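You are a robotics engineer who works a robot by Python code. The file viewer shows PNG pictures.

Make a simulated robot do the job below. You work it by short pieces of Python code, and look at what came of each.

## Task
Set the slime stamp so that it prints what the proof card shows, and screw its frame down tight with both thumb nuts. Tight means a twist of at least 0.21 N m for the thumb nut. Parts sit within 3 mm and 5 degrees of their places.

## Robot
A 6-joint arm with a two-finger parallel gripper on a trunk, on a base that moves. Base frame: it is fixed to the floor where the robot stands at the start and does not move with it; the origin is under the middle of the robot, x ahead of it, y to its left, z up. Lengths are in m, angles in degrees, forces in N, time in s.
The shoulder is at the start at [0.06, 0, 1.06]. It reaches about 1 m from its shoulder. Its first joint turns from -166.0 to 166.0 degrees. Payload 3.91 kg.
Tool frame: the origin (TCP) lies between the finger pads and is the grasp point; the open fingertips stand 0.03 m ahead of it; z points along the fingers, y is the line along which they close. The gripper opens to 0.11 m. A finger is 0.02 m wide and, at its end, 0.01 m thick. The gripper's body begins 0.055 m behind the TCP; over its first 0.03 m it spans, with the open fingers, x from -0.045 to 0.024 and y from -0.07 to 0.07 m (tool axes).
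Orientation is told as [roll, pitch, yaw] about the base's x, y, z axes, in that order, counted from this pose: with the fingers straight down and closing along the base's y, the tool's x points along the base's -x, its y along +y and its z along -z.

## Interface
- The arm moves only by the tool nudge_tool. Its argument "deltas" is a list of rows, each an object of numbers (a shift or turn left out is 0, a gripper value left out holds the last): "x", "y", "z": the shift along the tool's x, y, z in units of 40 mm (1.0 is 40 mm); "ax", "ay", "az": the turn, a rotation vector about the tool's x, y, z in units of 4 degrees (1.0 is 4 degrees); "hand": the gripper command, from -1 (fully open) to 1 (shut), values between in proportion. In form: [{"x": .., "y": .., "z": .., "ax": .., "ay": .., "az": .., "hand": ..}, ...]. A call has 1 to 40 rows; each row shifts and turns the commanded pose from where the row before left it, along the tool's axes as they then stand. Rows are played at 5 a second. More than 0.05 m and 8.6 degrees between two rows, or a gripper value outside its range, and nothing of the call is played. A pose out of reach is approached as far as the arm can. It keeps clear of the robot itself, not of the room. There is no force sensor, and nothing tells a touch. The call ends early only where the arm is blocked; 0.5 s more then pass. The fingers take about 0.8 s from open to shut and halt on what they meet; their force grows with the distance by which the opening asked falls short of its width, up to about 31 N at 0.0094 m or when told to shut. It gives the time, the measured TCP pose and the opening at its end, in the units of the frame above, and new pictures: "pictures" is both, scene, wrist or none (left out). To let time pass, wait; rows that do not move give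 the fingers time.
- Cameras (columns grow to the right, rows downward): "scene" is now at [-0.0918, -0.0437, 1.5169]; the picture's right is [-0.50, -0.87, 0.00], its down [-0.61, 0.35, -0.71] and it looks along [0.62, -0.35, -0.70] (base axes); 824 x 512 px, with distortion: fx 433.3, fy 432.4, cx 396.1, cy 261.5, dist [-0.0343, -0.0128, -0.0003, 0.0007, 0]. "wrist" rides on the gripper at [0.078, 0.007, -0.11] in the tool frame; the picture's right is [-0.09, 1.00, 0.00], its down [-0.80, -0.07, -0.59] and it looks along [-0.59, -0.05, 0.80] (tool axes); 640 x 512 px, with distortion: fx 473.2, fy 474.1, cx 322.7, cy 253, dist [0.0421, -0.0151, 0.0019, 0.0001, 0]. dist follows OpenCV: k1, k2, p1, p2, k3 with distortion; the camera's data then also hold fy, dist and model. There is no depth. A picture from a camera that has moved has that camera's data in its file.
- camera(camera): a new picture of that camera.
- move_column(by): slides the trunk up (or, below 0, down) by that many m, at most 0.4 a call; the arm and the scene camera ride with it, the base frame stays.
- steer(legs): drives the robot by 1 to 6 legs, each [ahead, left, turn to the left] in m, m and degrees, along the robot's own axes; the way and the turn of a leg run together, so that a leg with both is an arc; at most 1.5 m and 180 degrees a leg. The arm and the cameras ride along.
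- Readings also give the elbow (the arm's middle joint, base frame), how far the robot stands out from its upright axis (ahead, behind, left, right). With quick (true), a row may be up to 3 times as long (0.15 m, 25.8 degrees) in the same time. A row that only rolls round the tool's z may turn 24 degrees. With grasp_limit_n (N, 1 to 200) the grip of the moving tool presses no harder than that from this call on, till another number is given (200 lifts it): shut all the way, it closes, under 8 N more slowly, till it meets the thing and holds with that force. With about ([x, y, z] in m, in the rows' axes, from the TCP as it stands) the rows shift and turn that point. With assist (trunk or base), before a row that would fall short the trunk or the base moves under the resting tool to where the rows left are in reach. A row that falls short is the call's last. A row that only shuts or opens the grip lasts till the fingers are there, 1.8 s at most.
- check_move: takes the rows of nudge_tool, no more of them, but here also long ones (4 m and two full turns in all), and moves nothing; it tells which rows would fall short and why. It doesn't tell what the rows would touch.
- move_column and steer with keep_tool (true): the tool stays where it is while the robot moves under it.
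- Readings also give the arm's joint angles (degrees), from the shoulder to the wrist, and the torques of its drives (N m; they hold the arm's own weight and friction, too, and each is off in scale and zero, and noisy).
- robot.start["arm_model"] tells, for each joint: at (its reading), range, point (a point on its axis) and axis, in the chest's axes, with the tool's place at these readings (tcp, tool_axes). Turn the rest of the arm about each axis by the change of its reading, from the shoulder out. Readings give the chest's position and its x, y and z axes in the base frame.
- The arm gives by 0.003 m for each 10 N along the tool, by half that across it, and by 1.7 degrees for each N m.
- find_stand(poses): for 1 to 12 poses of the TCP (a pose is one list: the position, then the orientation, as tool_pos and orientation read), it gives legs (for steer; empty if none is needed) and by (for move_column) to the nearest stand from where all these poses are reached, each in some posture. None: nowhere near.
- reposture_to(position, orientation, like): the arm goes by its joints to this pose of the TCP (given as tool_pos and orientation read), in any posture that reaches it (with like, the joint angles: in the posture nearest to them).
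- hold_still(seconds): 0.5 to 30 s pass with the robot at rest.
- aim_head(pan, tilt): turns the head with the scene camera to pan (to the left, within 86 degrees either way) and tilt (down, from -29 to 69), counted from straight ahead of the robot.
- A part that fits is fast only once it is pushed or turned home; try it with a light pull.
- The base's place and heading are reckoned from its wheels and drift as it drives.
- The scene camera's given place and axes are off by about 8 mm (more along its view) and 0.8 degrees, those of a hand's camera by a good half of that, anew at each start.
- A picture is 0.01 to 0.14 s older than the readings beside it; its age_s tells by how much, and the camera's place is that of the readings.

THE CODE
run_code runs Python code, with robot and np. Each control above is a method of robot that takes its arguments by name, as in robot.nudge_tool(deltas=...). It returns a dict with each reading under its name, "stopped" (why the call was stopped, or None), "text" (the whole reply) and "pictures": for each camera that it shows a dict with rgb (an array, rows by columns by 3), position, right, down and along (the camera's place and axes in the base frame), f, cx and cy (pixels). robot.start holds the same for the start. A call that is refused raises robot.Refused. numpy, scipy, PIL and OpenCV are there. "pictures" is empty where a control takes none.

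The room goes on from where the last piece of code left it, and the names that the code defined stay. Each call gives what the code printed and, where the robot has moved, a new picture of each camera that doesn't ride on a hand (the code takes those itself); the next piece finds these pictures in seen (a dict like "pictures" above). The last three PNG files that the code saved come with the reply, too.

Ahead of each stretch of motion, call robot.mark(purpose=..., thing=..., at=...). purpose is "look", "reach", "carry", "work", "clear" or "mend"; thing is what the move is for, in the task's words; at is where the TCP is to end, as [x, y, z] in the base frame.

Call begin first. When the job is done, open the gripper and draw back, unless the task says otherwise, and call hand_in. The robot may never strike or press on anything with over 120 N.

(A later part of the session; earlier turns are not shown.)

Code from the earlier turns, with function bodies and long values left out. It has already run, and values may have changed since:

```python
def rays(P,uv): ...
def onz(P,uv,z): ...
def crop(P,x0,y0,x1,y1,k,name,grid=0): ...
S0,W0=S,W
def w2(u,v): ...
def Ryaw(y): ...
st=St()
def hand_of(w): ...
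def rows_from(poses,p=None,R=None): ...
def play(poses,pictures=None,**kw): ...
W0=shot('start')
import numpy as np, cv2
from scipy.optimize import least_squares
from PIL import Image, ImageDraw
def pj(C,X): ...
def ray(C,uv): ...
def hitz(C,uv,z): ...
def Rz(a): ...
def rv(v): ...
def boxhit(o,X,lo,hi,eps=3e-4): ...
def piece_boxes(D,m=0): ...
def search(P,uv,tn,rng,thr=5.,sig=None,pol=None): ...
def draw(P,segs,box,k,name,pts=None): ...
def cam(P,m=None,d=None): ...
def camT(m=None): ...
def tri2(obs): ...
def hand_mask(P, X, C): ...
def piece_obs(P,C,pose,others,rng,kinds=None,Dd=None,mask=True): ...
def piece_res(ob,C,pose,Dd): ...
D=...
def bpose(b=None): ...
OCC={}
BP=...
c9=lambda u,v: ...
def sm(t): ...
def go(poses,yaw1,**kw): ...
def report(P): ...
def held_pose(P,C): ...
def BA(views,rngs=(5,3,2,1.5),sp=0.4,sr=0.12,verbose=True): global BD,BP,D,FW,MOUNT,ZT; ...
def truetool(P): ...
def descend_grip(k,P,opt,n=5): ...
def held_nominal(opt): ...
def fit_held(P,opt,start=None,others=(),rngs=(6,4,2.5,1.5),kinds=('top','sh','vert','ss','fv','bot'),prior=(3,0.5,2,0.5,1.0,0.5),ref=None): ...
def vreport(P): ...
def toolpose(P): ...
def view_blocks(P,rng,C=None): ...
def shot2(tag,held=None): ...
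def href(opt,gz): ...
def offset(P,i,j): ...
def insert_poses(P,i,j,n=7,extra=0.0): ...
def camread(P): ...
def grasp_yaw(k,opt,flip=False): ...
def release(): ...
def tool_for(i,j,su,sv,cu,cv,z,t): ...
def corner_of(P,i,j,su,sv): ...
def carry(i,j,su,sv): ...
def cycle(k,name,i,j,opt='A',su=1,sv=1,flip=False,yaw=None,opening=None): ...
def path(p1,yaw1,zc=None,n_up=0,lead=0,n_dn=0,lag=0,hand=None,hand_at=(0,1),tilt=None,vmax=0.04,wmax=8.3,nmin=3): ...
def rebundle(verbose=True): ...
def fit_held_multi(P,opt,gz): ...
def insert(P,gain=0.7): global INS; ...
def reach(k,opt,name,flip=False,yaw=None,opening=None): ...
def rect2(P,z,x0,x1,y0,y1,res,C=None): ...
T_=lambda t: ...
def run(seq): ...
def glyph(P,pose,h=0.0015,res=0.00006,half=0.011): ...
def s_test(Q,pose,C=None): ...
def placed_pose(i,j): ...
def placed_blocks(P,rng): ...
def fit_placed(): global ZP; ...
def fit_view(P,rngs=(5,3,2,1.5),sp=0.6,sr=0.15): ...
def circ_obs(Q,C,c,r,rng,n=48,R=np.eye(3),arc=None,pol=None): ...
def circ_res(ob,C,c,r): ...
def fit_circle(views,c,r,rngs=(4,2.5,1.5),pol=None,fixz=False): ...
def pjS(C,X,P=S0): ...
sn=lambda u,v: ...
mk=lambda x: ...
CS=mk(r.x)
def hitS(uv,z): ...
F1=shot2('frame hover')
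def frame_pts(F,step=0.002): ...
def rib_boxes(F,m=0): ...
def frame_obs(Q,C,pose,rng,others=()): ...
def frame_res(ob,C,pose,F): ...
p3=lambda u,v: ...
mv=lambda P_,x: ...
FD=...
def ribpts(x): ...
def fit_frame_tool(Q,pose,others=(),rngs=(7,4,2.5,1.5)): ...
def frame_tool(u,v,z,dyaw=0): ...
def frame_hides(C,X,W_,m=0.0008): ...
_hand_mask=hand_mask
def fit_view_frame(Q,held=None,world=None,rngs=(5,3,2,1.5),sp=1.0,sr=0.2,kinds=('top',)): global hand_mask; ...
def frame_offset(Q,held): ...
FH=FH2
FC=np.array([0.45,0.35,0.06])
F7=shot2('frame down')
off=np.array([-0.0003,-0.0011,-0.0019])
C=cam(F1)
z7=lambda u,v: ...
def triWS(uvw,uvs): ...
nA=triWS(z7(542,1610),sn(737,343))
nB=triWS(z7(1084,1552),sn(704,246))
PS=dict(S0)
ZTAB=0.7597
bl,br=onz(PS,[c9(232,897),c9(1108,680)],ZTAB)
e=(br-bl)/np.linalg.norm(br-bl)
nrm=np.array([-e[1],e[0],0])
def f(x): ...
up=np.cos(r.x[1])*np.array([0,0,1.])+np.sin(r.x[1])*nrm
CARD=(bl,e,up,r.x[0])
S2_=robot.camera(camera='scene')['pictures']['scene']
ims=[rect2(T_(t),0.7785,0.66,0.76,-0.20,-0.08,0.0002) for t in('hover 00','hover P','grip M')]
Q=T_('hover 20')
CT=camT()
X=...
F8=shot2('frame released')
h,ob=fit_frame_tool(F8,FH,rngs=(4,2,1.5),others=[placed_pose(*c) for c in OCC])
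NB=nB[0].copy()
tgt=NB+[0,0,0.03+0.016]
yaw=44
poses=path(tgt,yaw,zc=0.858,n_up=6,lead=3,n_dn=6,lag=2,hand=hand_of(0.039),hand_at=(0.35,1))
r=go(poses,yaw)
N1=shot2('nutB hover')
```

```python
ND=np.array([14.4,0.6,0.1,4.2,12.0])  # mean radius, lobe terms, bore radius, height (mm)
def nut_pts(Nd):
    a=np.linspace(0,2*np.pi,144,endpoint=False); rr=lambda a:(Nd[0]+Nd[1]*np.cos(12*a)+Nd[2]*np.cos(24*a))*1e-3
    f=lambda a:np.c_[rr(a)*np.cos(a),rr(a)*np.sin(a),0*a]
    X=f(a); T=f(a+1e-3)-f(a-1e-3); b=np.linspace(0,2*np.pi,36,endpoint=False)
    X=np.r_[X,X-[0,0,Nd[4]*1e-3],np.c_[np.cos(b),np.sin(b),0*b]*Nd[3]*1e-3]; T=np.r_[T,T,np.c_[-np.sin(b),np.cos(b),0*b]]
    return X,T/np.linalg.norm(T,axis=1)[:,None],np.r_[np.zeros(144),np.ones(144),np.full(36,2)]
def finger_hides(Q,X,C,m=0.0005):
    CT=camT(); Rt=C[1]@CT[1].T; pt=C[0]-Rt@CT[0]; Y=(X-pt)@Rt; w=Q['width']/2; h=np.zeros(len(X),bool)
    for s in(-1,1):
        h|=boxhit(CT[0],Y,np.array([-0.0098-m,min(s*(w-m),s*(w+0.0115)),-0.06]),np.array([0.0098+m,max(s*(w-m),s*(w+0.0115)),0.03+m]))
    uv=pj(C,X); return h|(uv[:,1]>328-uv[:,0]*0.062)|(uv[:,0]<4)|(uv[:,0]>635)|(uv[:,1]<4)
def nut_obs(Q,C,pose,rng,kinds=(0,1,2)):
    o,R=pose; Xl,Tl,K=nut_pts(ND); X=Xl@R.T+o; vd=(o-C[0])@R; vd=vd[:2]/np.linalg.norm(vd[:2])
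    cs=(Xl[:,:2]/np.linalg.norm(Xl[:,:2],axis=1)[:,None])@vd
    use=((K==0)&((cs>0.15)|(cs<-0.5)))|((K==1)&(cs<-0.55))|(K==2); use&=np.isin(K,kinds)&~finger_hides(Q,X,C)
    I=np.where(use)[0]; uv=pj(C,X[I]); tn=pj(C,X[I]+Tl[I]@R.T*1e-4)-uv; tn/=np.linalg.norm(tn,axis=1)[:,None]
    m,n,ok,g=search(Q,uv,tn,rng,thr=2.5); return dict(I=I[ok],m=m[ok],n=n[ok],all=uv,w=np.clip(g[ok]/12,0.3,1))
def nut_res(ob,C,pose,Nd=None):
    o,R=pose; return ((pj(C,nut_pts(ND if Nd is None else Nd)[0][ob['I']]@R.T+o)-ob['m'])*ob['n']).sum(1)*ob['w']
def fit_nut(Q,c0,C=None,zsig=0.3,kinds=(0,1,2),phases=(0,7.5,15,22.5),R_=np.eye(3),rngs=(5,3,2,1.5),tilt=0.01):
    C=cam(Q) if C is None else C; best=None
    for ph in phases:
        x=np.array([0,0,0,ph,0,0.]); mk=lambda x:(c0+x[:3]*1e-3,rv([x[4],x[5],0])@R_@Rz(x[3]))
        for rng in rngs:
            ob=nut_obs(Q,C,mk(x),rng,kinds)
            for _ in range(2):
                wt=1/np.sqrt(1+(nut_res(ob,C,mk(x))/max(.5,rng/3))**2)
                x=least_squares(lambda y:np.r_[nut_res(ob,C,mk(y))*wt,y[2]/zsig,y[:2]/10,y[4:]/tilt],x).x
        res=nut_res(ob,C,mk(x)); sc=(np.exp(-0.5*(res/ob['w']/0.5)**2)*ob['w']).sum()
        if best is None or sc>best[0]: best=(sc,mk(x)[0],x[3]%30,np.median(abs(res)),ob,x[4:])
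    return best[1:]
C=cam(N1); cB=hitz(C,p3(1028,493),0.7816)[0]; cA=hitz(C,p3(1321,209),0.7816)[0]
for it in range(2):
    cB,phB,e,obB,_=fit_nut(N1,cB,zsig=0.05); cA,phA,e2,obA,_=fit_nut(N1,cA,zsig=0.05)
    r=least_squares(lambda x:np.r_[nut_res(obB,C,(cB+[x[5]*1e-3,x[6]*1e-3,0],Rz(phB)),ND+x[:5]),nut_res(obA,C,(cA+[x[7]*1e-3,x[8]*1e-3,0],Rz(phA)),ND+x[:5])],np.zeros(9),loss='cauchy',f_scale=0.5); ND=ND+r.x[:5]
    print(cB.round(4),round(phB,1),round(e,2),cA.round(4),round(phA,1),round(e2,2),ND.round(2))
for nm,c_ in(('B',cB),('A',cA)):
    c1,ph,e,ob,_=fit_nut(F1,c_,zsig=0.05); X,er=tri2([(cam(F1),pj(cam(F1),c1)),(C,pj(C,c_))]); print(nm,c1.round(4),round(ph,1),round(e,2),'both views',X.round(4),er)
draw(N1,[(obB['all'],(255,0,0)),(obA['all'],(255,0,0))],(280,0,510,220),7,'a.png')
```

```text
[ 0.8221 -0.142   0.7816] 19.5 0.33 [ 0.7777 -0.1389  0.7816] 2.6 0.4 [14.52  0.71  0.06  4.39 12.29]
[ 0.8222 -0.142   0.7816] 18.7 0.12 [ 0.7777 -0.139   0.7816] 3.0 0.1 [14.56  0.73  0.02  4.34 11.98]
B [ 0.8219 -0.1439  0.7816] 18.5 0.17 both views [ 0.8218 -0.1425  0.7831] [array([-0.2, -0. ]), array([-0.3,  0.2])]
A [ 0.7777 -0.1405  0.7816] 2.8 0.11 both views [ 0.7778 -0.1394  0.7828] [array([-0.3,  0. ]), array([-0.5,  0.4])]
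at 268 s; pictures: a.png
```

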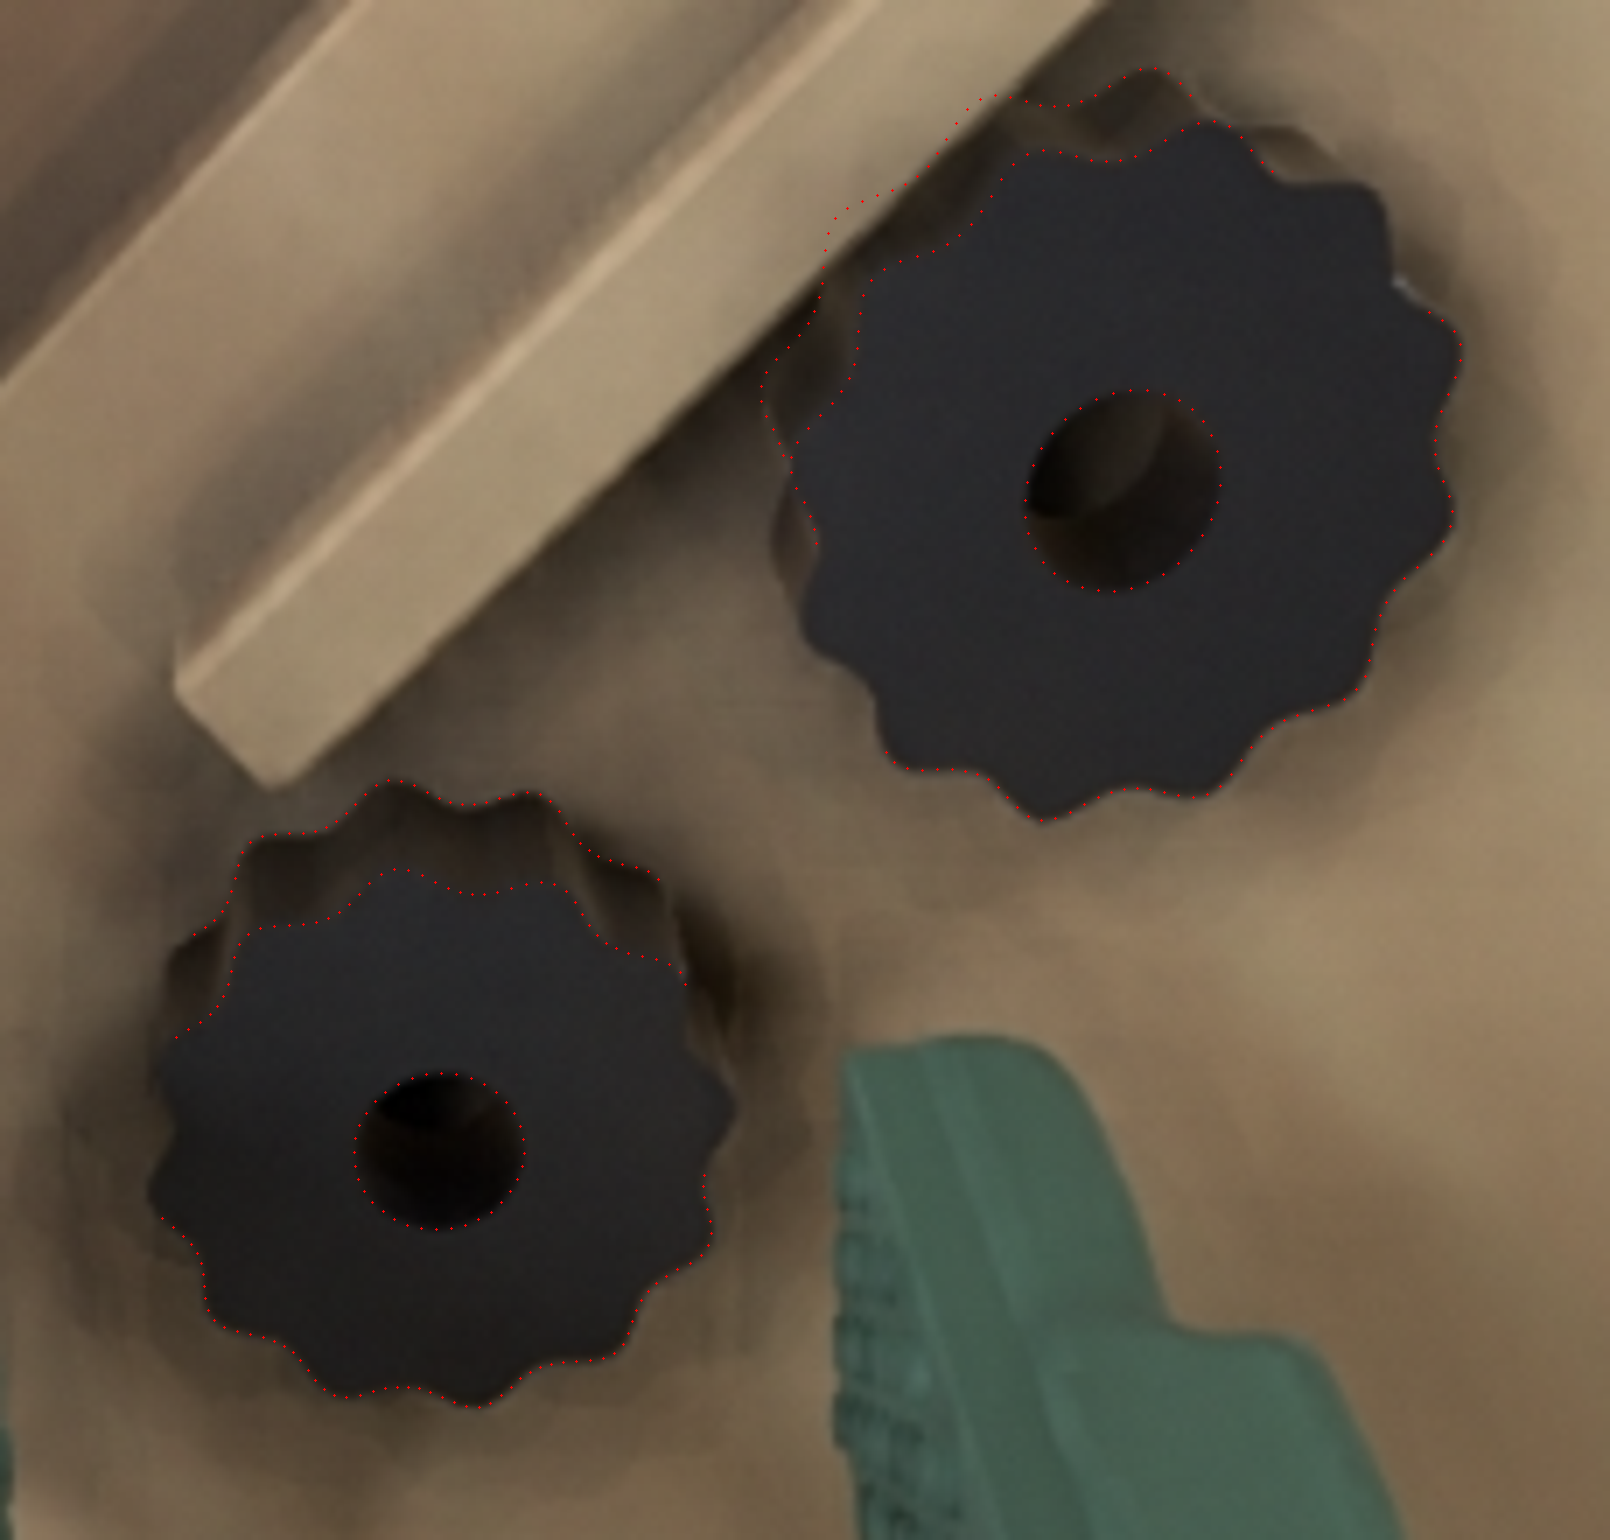

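```python
bl,e_,up,Lc=CARD; C=cam(N1)
d1,d2=ray(C,[p3(0,415),p3(432,0)]); npl=np.cross(d1,d2); npl/=np.linalg.norm(npl)
print('card edge model vs picture, mm',[round(float((bl+up*t-C[0])@npl*1e3),1) for t in(0.02,0.05,0.08)])
cB=hitz(C,pj(C,cB),0.7828)[0]; cA=hitz(C,pj(C,cA),0.7828)[0]; ND[:2]*=0.1548/0.156; ND[3]*=0.1548/0.156
NZ=0.0215   # nut top in tool z
yaw=39; pg=cB+[0,0,NZ]
cor=np.array([(x,y,z) for x in(-.045,.024) for y in(-.07,.07) for z in(-.055,-.085)])@Ryaw(yaw).T+pg
print('body to card edge, mm',min(np.linalg.norm(np.cross(c-bl,up)) for c in cor)*1e3)
p0=st.p.copy(); y0=st.yaw; n=6
poses=[(p0+(pg-p0)*np.array([sm(i/4),sm(i/4),sm(i/n)]),Ryaw(y0+(yaw-y0)*float(sm(i/4))),None) for i in range(1,n+1)]
poses.append((pg,Ryaw(yaw),hand_of(0.022)))
robot.mark(purpose='reach',thing='thumb nut',at=pg.tolist())
r=go(poses,yaw)
N2=shot2('nutB grip')
def fit_nut_tool(Q,z0=NZ,zsig=0.7,tilt=0.5,c=None):
    c0=np.array([0,0,z0]) if c is None else c
    o,ph,e,ob,tl=fit_nut(Q,c0,C=camT(),zsig=zsig,R_=np.diag([1.,-1,-1]),tilt=tilt); print(Q['tag'],'nut top in tool',(o*1e3).round(2),'lobe',round(ph,1),'tilt',tl.round(2),'res',round(e,2)); return o,ph,ob
o,ph,ob=fit_nut_tool(N2)
cA2,phA2,e,obA,_=fit_nut(N2,cA,zsig=0.05); print(cA.round(4),cA2.round(4),phA2)
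draw(N2,[(ob['all'],(255,0,0))],(240,110,440,270),7,'a.png')
```

```text
card edge model vs picture, mm [-1.2, -1.2, -1.2]
body to card edge, mm 12.364173243802089
t 270.4 pos [0.8211, -0.1434, 0.8054] ori [0.2, 0.4, 38.8] w 0.0292 | err mm [-0.6 -1.   1.1] deg [-0.1   0.44 -0.2 ] stopped None
nutB grip nut top in tool [ 0.65 -0.11 21.23] lobe 9.4 tilt [-0.06 -0.15] res 0.08
[ 0.7776 -0.1394  0.7828] [ 0.778  -0.14    0.7828] 3.182538457096385
at 270 s; pictures: scene, a.png
```

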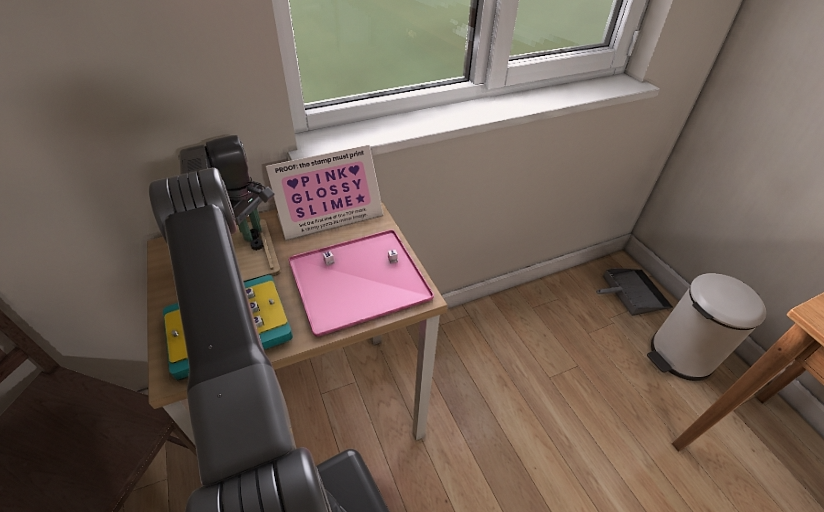

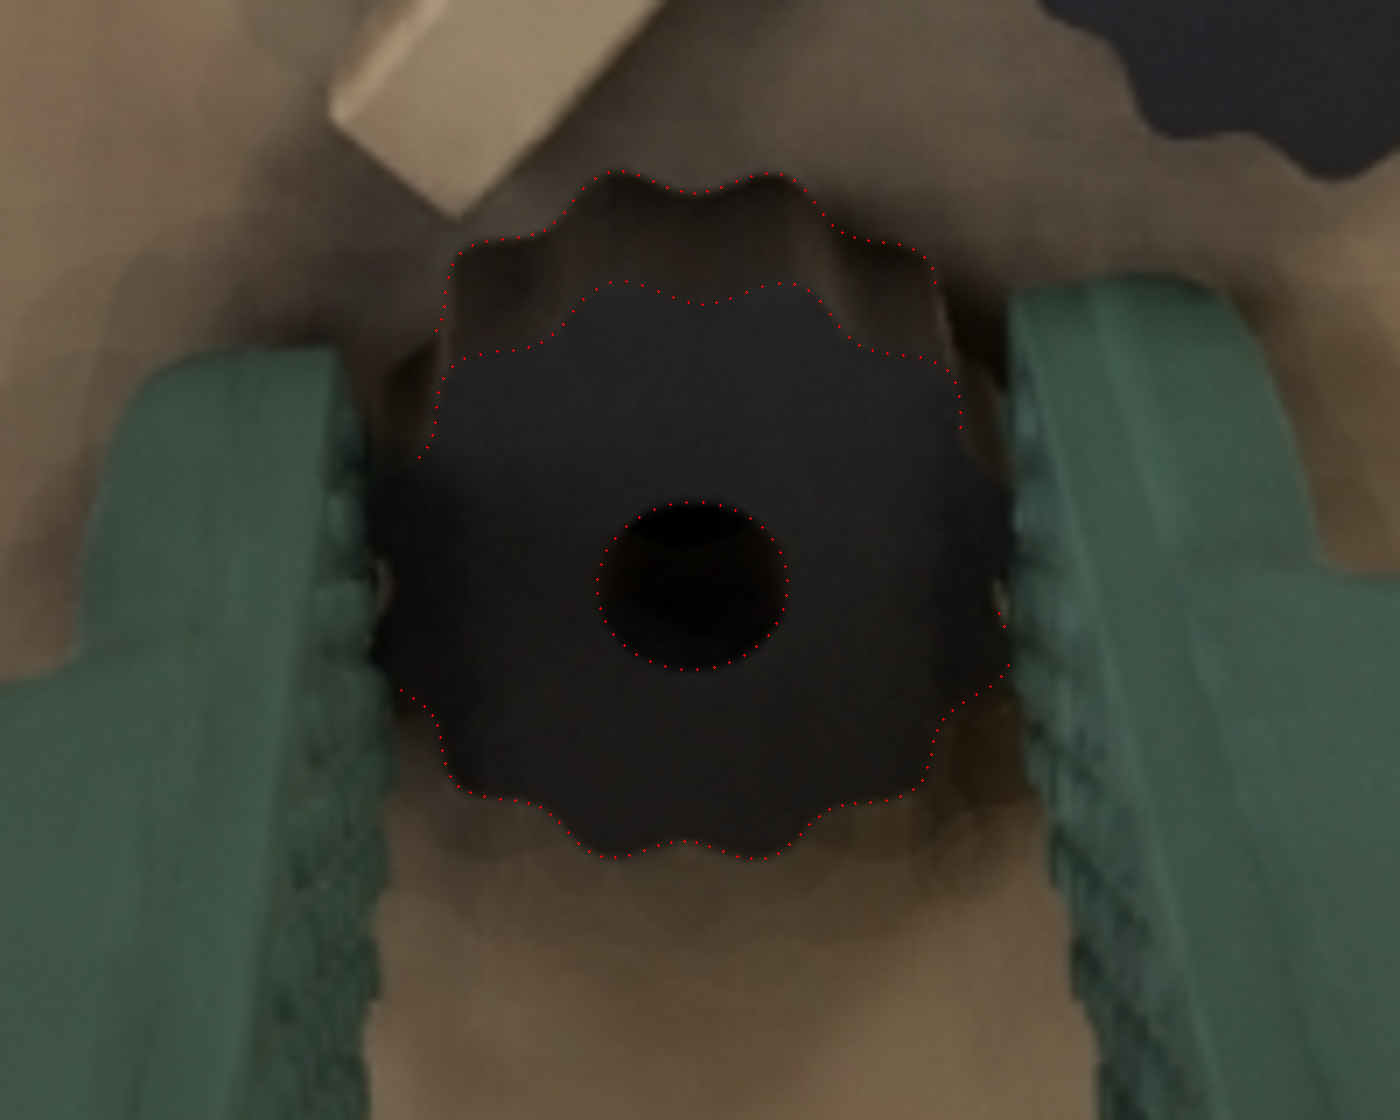

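```python
NH=o.copy()
OUT=np.array([0.09,0.09,0.125,0.125])  # +u,-u,+v,-v edges of the bed top
o_,R_=bpose(); q=(hitz(cam(W0),[w2(560,222),w2(560,589),w2(875,330),w2(262,300)],BP[2])-o_)@R_; print(q.round(4)); OUT=np.abs([q[1,0],q[0,0],q[2,1],q[3,1]])
def out_pts(O):
    t=np.linspace(0,1,70); m=0.016
    su=-O[1]+m+(O[0]+O[1]-2*m)*t; sv=-O[3]+m+(O[2]+O[3]-2*m)*t
    X=np.r_[np.c_[0*t+O[0],sv],np.c_[0*t-O[1],sv],np.c_[su,0*t+O[2]],np.c_[su,0*t-O[3]]]
    return np.c_[X,np.zeros(280)],np.r_[np.tile([0,1.,0],(140,1)),np.tile([1.,0,0],(140,1))]
def out_obs(Q,C,rng,hide=None):
    o,R=bpose(); Xl,Tl=out_pts(OUT); X=Xl@R.T+o; Y=(X-C[0])@C[1]
    h=(Y[:,2]<0.04)|(abs(Y[:,0])>Y[:,2])|(abs(Y[:,1])>Y[:,2]); h|=_hand_mask(Q,X,C)
    for c in Q['occ']:
        o2,R2=placed_pose(*c)
        for lo,hi in piece_boxes(D,0.003): h|=boxhit((C[0]-o2)@R2,(X-o2)@R2,lo,hi)
    if hide: h|=hide(X)
    I=np.where(~h)[0]
    if len(I)<5: return None
    uv=pj(C,X[I]); tn=pj(C,X[I]+Tl[I]@R.T*1e-4)-uv; tn/=np.linalg.norm(tn,axis=1)[:,None]
    m,n,ok,g=search(Q,uv,tn,rng); return dict(I=I[ok],m=m[ok],n=n[ok],all=uv)
def out_res(ob,C,O):
    o,R=bpose(); return ((pj(C,out_pts(O)[0][ob['I']]@R.T+o)-ob['m'])*ob['n']).sum(1)
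V=[T_(t) for t in('start','hover cell P','low hover P3','hover 00','hover 02','hover 04','hover 05','hover 10','hover 11','hover 15','hover 21','hover 22','hover 20')]
for rng in(5,2.5,1.5):
    obs=[(Q,cam(Q),out_obs(Q,cam(Q),rng)) for Q in V]; obs=[t for t in obs if t[2]]
    r=least_squares(lambda x:np.concatenate([out_res(ob,C,OUT+x*1e-3) for _,C,ob in obs]),np.zeros(4),loss='cauchy',f_scale=0.5); OUT=OUT+r.x*1e-3
print((OUT*1e3).round(2))
for Q,C,ob in obs:
    rr=out_res(ob,C,OUT); print(Q['tag'],[(s,int((ob['I']//70==s).sum()),round(float(np.median(rr[ob['I']//70==s])),2)) for s in range(4) if (ob['I']//70==s).sum()>3])
def stud(s): o,R=bpose(); return o+R@[0,s*0.1001,0.0162]
SIDE=-1
def nut_tool(s,gap,yaw,held=None):
    """tool pose with the held nut on the stud's axis, its underside gap mm above the stud's top"""
    held=NH if held is None else held; R=Ryaw(yaw); return stud(s)+[0,0,gap*1e-3+0.012]-R@held,R
p,R=nut_tool(SIDE,4,160)
poses=path(p,160,zc=0.862,n_up=6,lead=3,n_dn=6,lag=2)
print(len(poses),robot.check_move(deltas=rows_from(poses))['text'])
robot.mark(purpose='carry',thing='thumb nut',at=p.tolist())
r=go(poses,160); print(r['text'])
N3=shot2('nutB over stud'); o,ph,ob=fit_nut_tool(N3,c=NH)
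Image.fromarray(N3['rgb'][:340]).resize((1920,1020),Image.BICUBIC).save('a.png')
```

```text
[[-0.0899 -0.002   0.    ]
 [ 0.0904 -0.0132  0.    ]
 [-0.0452  0.1206  0.    ]
 [-0.0597 -0.1195  0.    ]]
[ 90.29  90.09 120.41 120.22]
start [(0, 70, 0.0), (1, 70, 0.17), (2, 70, 0.02), (3, 16, -0.15)]
hover cell P [(0, 26, 0.26)]
low hover P3 [(0, 26, 0.38)]
hover 00 [(0, 25, 0.09), (1, 12, -0.13), (3, 24, 0.18)]
hover 02 [(0, 26, 0.12), (1, 25, -0.05)]
hover 04 [(0, 27, 0.39)]
hover 05 [(0, 25, -0.73), (1, 24, -0.07)]
hover 10 [(0, 25, -1.34), (1, 33, -0.13), (3, 11, -0.24)]
hover 11 [(0, 32, -0.39), (1, 38, 0.14)]
hover 15 [(0, 31, -1.23), (1, 35, 0.06)]
hover 21 [(1, 25, 0.05)]
hover 22 [(1, 24, 0.09)]
hover 20 [(0, 13, 0.0), (1, 23, -0.46)]
26 every row is in reach
t 275.9 pos [0.5631, -0.1117, 0.8376] ori [0.1, -0.3, 159.7] w 0.0292 | err mm [-2.2  0.5  0.2] deg [ 0.01  0.32 -0.3 ] stopped None
time: 275.9
tool_pos: [0.5631, -0.1117, 0.8376]
orientation: [0.1, -0.3, 159.7]
width: 0.0292
joint angles: [5.3, 54.1, 0.0, 86.1, -0.1, 39.9, -164.9]
joint torques: [0.3, -18.61, -0.03, -6.37, -0.73, -0.09, -0.08]
elbow: [0.3785, -0.0306, 1.3528]
joints allow a turn about the tool's z of: [330.0, 0.0]
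trunk travel left (down, up): [-0.475, 0.065]
robot x, y, heading: [-0.0017, 0.0011, 0.1]
stands out: [0.661, 0.28, 0.28, 0.28]
chest position: [0.0018, -0.0012, 1.0608]
chest axes: [[1.0, 0.0, -0.0016], [0.0, 1.0, 0.0003], [0.0016, -0.0003, 1.0]]
head pan, tilt: [-29.7, 44.8]
nutB over stud nut top in tool [ 0.64 -0.11 21.4 ] lobe 9.5 tilt [ 0.01 -0.24] res 0.07
at 276 s; pictures: scene, a.png
```

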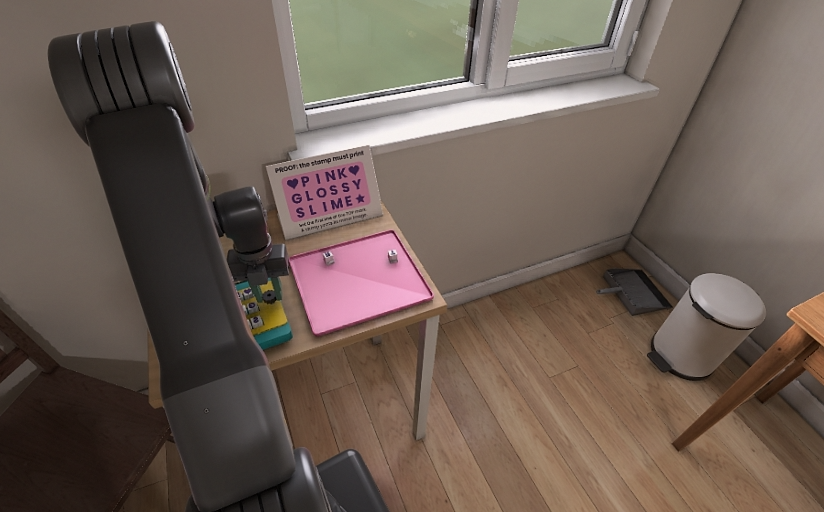

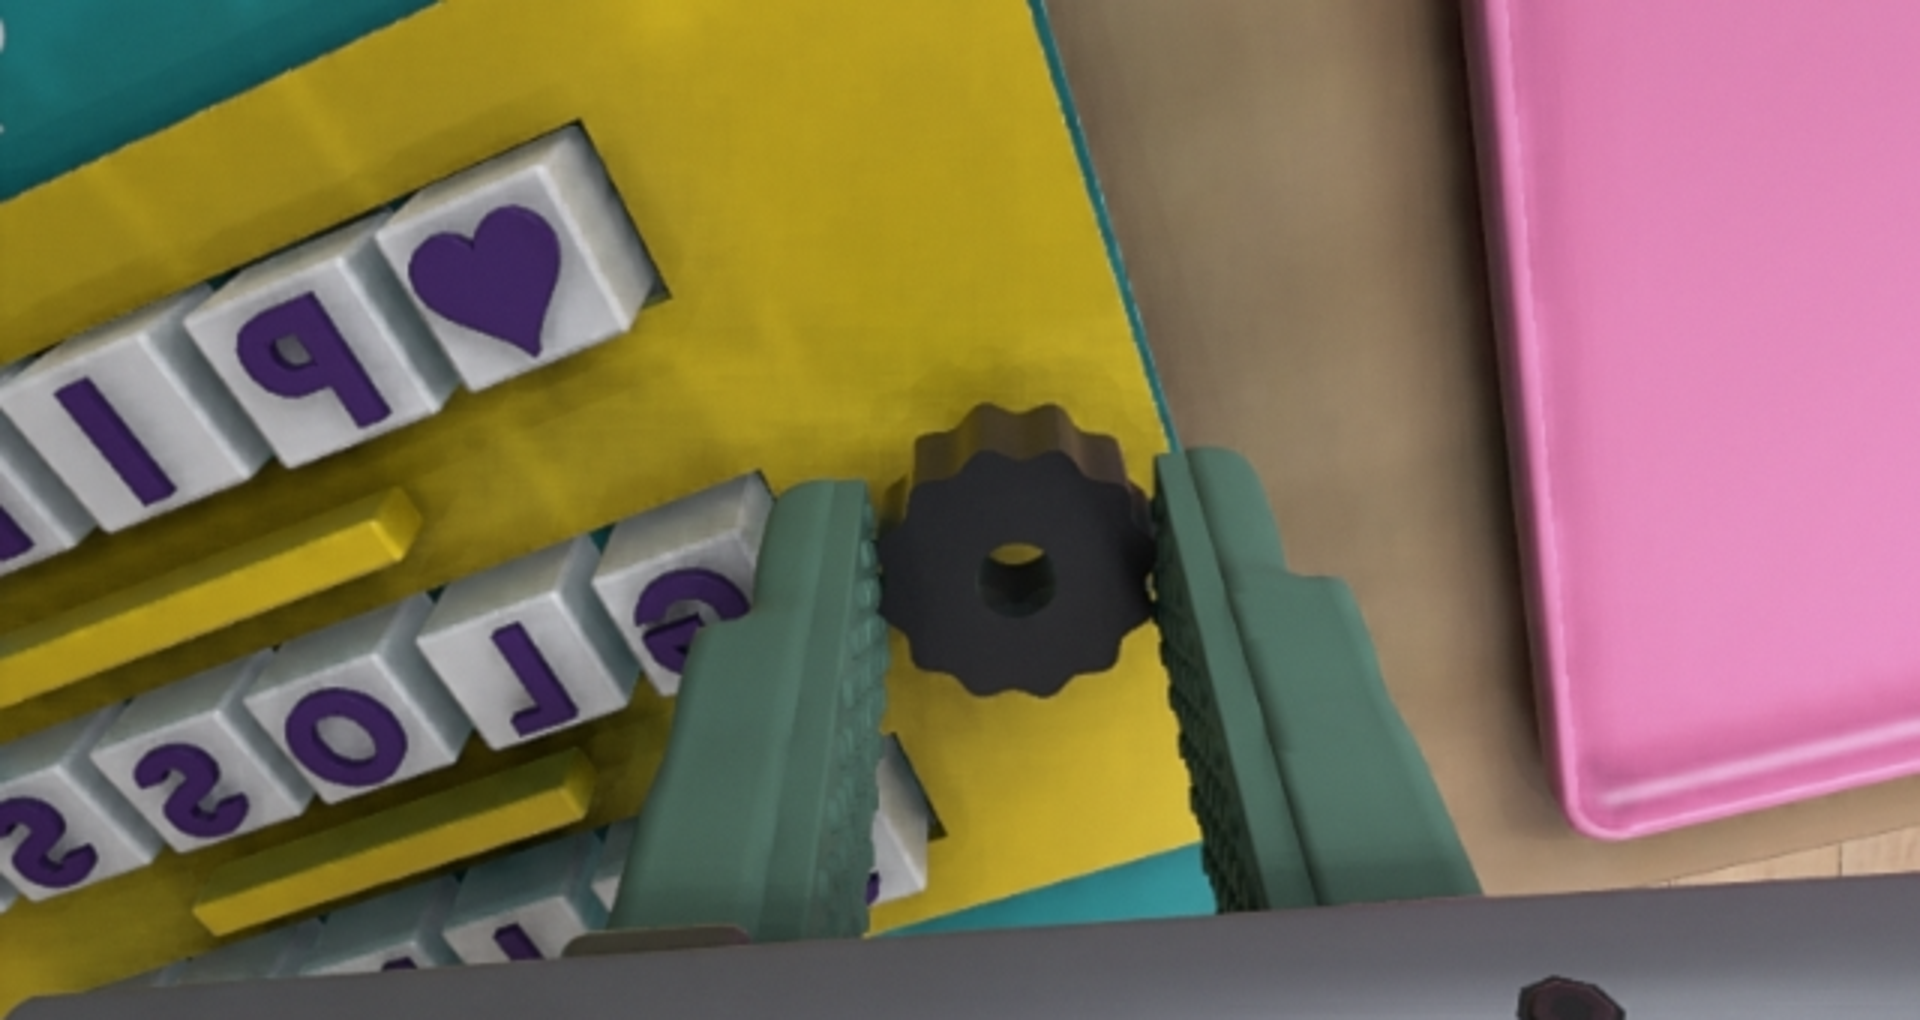

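```python
FX=np.array([-0.4,-0.5,4.67,0.15])   # frame on the bed: u, v, top z (mm), yaw
def frame_world(x=None):
    x=FX if x is None else x; o,R=bpose(); return o+R@(x[:3]*1e-3),R@Rz(90+x[3])
NUTZ={}  # side -> nut top above bed (mm), for nuts on the studs
def nut_hides(C,X,c,m=0.0015):
    h=np.zeros(len(X),bool); d=X-C[0]
    for dz in np.linspace(0,-0.012,7):
        t=(c[2]+dz-C[0][2])/d[:,2]; q=C[0]+d*t[:,None]; h|=(t<1)&(np.linalg.norm(q[:,:2]-c[:2],axis=1)<0.0153+m)
    return h
def stamp_obs(Q,rng,nut=None):
    global hand_mask
    C=cam(Q); W_=frame_world(); o,R=bpose(); ns=[stud(s)*[1,1,0]+[0,0,BP[2]+z*1e-3] for s,z in NUTZ.items()]
    if nut is not None: pt,Rt=truetool(Q); ns.append(pt+Rt@nut)
    def nh(X):
        h=np.zeros(len(X),bool)
        for c in ns: h|=nut_hides(C,X,c)
        return h
    pb=[]
    try:
        hand_mask=lambda P,X,C:_hand_mask(P,X,C)|nh(X)|frame_hides(C,X,W_,m=0.0003)
        for c in OCC:
            o2,R2=placed_pose(*c); Y=(o2-C[0])@C[1]
            if Y[2]<0.05 or abs(Y[0]/Y[2])>0.75 or abs(Y[1]/Y[2])>0.6: continue
            ob=piece_obs(Q,C,(o2,R2),[placed_pose(*e) for e in OCC if e!=c],rng,kinds=('top','vert'))
            if ob and len(ob['idx'])>=10: pb.append((c,ob))
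        def fm(P,X,C):
            Y=(X-C[0])@C[1]; l=(X-W_[0])@W_[1]
            return _hand_mask(P,X,C)|nh(X)|(Y[:,2]<0.04)|(abs(Y[:,0])>Y[:,2])|(abs(Y[:,1])>Y[:,2])|(np.hypot(abs(l[:,0])-0.1,l[:,1])<0.006)
        hand_mask=fm
        fo=frame_obs(Q,C,W_,rng,[placed_pose(*c) for c in OCC])
    finally: hand_mask=_hand_mask
    oo=out_obs(Q,C,min(rng,2.5),hide=lambda X:nh(X)|frame_hides(C,X,W_,m=0.0004))
    return pb,fo,oo
def fit_stamp_view(Q,nut=None,rngs=(6,3,2,1.5),sp=(1,1,1.5),sr=0.2,free=True):
    global FX
    x=np.r_[Q['d'],0,0,0,0]; fs=np.array([0.3,0.3,0.3,0.15]) if free else np.full(4,0.01)
    F0=FX.copy()
    for rng in rngs:
        pb,fo,oo=stamp_obs(Q,rng,nut); pp={c:placed_pose(*c) for c,_ in pb}
        def res(x):
            C=cam(Q,d=x[:6]); r=[piece_res(ob,C,pp[c],D)/2.5 for c,ob in pb]+[frame_res(fo,C,frame_world(F0+x[6:]),FD)]
            if oo: r.append(out_res(oo,C,OUT))
            return np.concatenate(r)
        for _ in range(2):
            wt=1/np.sqrt(1+(res(x)/max(.4,rng/4))**2)
            x=least_squares(lambda y:np.r_[res(y)*wt,y[:6]/np.r_[sp,sr,sr,sr],y[6:]/fs],x).x
        Q['d']=x[:6].copy(); FX=F0+x[6:]
    print(Q['tag'],'view d',Q['d'].round(2),'frame',FX.round(2),'n',sum(len(o['idx']) for _,o in pb),len(fo['I']),len(oo['I']) if oo else 0,'res',np.median(abs(res(x))).round(2))
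    return [(ob['all'],(0,255,0)) for _,ob in pb]+[(fo['all'],(255,0,0))]+([(oo['all'],(0,0,255))] if oo else [])
def nut_vs_stud(Q,held,s):
    pt,Rt=truetool(Q); d=(pt+Rt@held-stud(s))*1e3; print('nut - stud xy',d[:2].round(2),'underside over stud top',round(d[2]-12,2),'nut top over bed',round(d[2]+16.2,2)); return d
NH=0.5*(NH+o)
segs=fit_stamp_view(N3,NH); d=nut_vs_stud(N3,NH,SIDE)
draw(N3,segs,(0,0,640,340),3,'a.png')
```

```text
nutB over stud view d [-0.73 -0.22  0.12 -0.11  0.09 -0.34] frame [-0.02 -1.09  4.69  0.23] n 640 55 23 res 0.14
nut - stud xy [-0.76 -0.27] underside over stud top 4.03 nut top over bed 32.23
at 276 s; pictures: a.png
```

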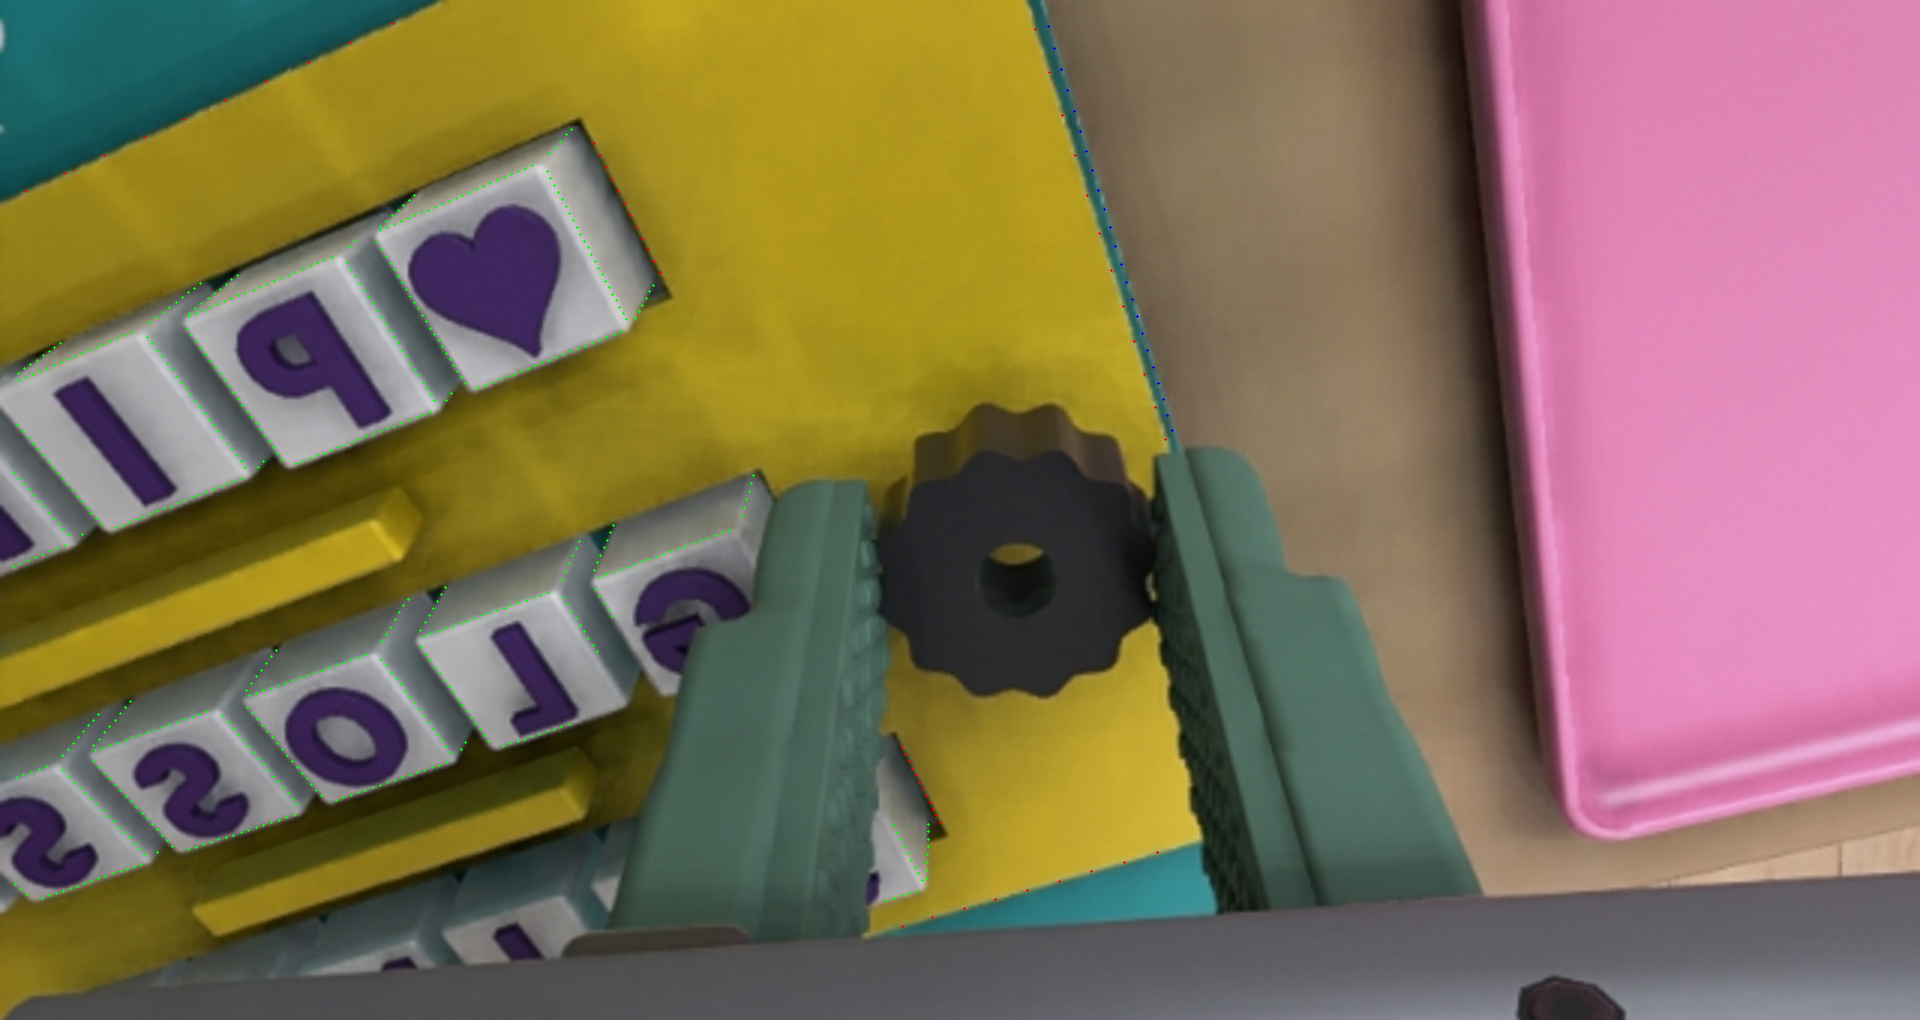

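```python
CORR=np.array([0.0006,0.0001,0])
poses=[(nut_tool(SIDE,g,160)[0]+CORR,Ryaw(160),None) for g in(3,1.2,-0.5,-1.8,-2.6)]
robot.mark(purpose='carry',thing='thumb nut',at=poses[-1][0].tolist())
r=go(poses,160); print(r['joint torques'])
N4=shot2('nutB on stud'); o,ph,ob=fit_nut_tool(N4,c=NH)
segs=fit_stamp_view(N4,NH,free=False); d=nut_vs_stud(N4,NH,SIDE)
draw(N4,[],(270,120,410,250),8,'a.png')
```

```text
t 277.3 pos [0.564, -0.1115, 0.832] ori [0.2, -0.3, 159.7] w 0.0292 | err mm [-1.9  0.6  1.1] deg [-0.08  0.35 -0.3 ] stopped None
[-0.52, -18.22, -0.22, -6.71, -0.79, -0.13, 0.0]
nutB on stud nut top in tool [ 0.66 -0.11 21.32] lobe 9.5 tilt [ 0.02 -0.16] res 0.08
nutB on stud view d [-0.6   0.07  0.48 -0.11  0.06 -0.35] frame [-0.02 -1.09  4.69  0.23] n 605 49 22 res 0.15
nut - stud xy [-0.02  0.13] underside over stud top -2.12 nut top over bed 26.08
at 277 s; pictures: scene, a.png
```

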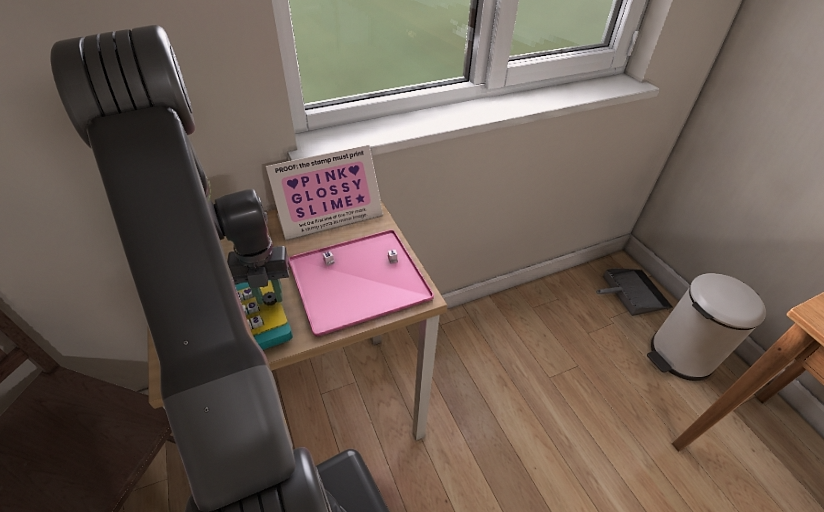

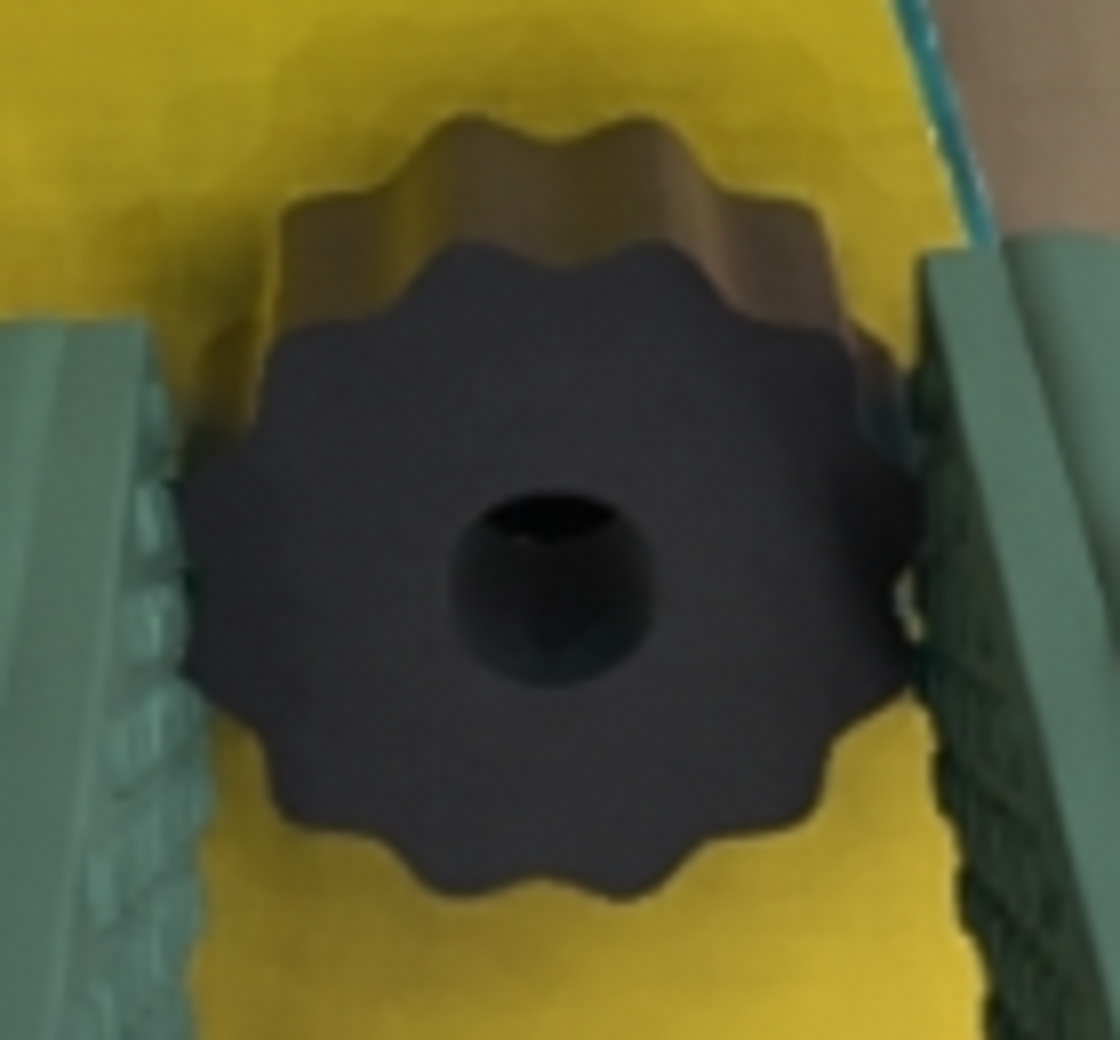

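```python
poses=[(nut_tool(SIDE,g,160)[0]+CORR,Ryaw(160),None) for g in(-3.6,-4.7,-5.5)]
r=go(poses,160); print(r['joint torques'])
N5=shot2('nutB on thread'); o,ph,ob=fit_nut_tool(N5,c=NH)
N5['d']=N4['d'].copy(); segs=fit_stamp_view(N5,NH,free=False,sp=(1,1,3)); d=nut_vs_stud(N5,NH,SIDE)
```

```text
t 278.2 pos [0.5644, -0.1117, 0.8273] ori [0.1, -0.4, 159.7] w 0.0292 | err mm [-1.5  0.4 -0.7] deg [ 0.04  0.41 -0.3 ] stopped None
[-0.9, -19.22, -0.09, -7.37, -1.11, -0.11, 0.03]
nutB on thread nut top in tool [ 0.6  -0.11 21.39] lobe 9.5 tilt [0.02 0.16] res 0.08
nutB on thread view d [-0.44 -0.18 -0.79 -0.09  0.1  -0.37] frame [-0.02 -1.09  4.69  0.23] n 568 46 21 res 0.16
nut - stud xy [ 0.12 -0.11] underside over stud top -6.29 nut top over bed 21.91
at 278 s; pictures: scene
```

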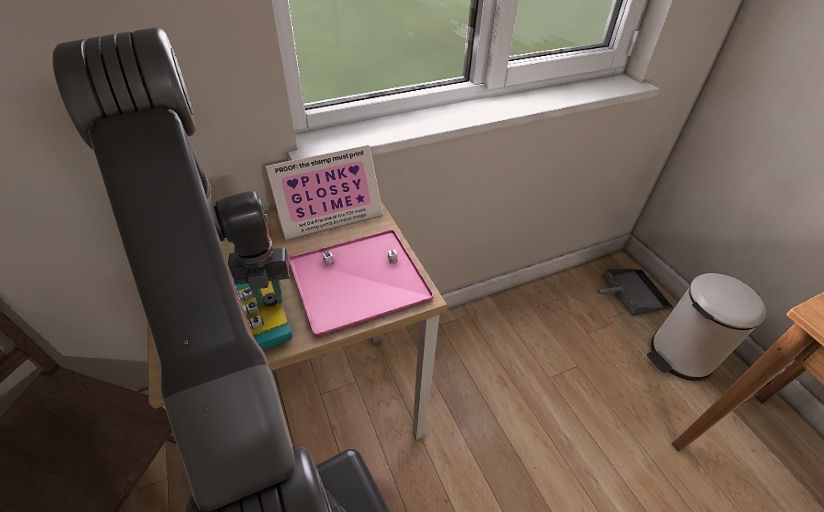

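```python
poses=[(nut_tool(SIDE,g,160)[0]+CORR,Ryaw(160),None) for g in(-6.6,-7.7,-8.4)]
r=go(poses,160); print(r['joint torques'])
N6=shot2('nutB on thread2'); o,ph,ob=fit_nut_tool(N6,c=NH)
N6['d']=N5['d'].copy(); N6['d'][2]=0.8; segs=fit_stamp_view(N6,NH,free=False,sp=(1,1,3)); d=nut_vs_stud(N6,NH,SIDE)
draw(N6,[],(270,120,410,250),8,'a.png')
```

```text
t 278.8 pos [0.5644, -0.1116, 0.8273] ori [0.1, -0.3, 159.7] w 0.0292 | err mm [-1.5  0.5  2.2] deg [ 0.01  0.32 -0.3 ] stopped None
[-0.8, -16.11, -0.16, -5.81, -0.37, -0.16, -0.06]
nutB on thread2 nut top in tool [ 0.61 -0.1  21.38] lobe 9.5 tilt [0.04 0.16] res 0.09
nutB on thread2 view d [-0.45 -0.16  2.08 -0.09  0.09 -0.38] frame [-0.02 -1.09  4.69  0.23] n 569 46 21 res 0.16
nut - stud xy [ 0.11 -0.1 ] underside over stud top -6.32 nut top over bed 21.88
at 279 s; pictures: scene, a.png
```

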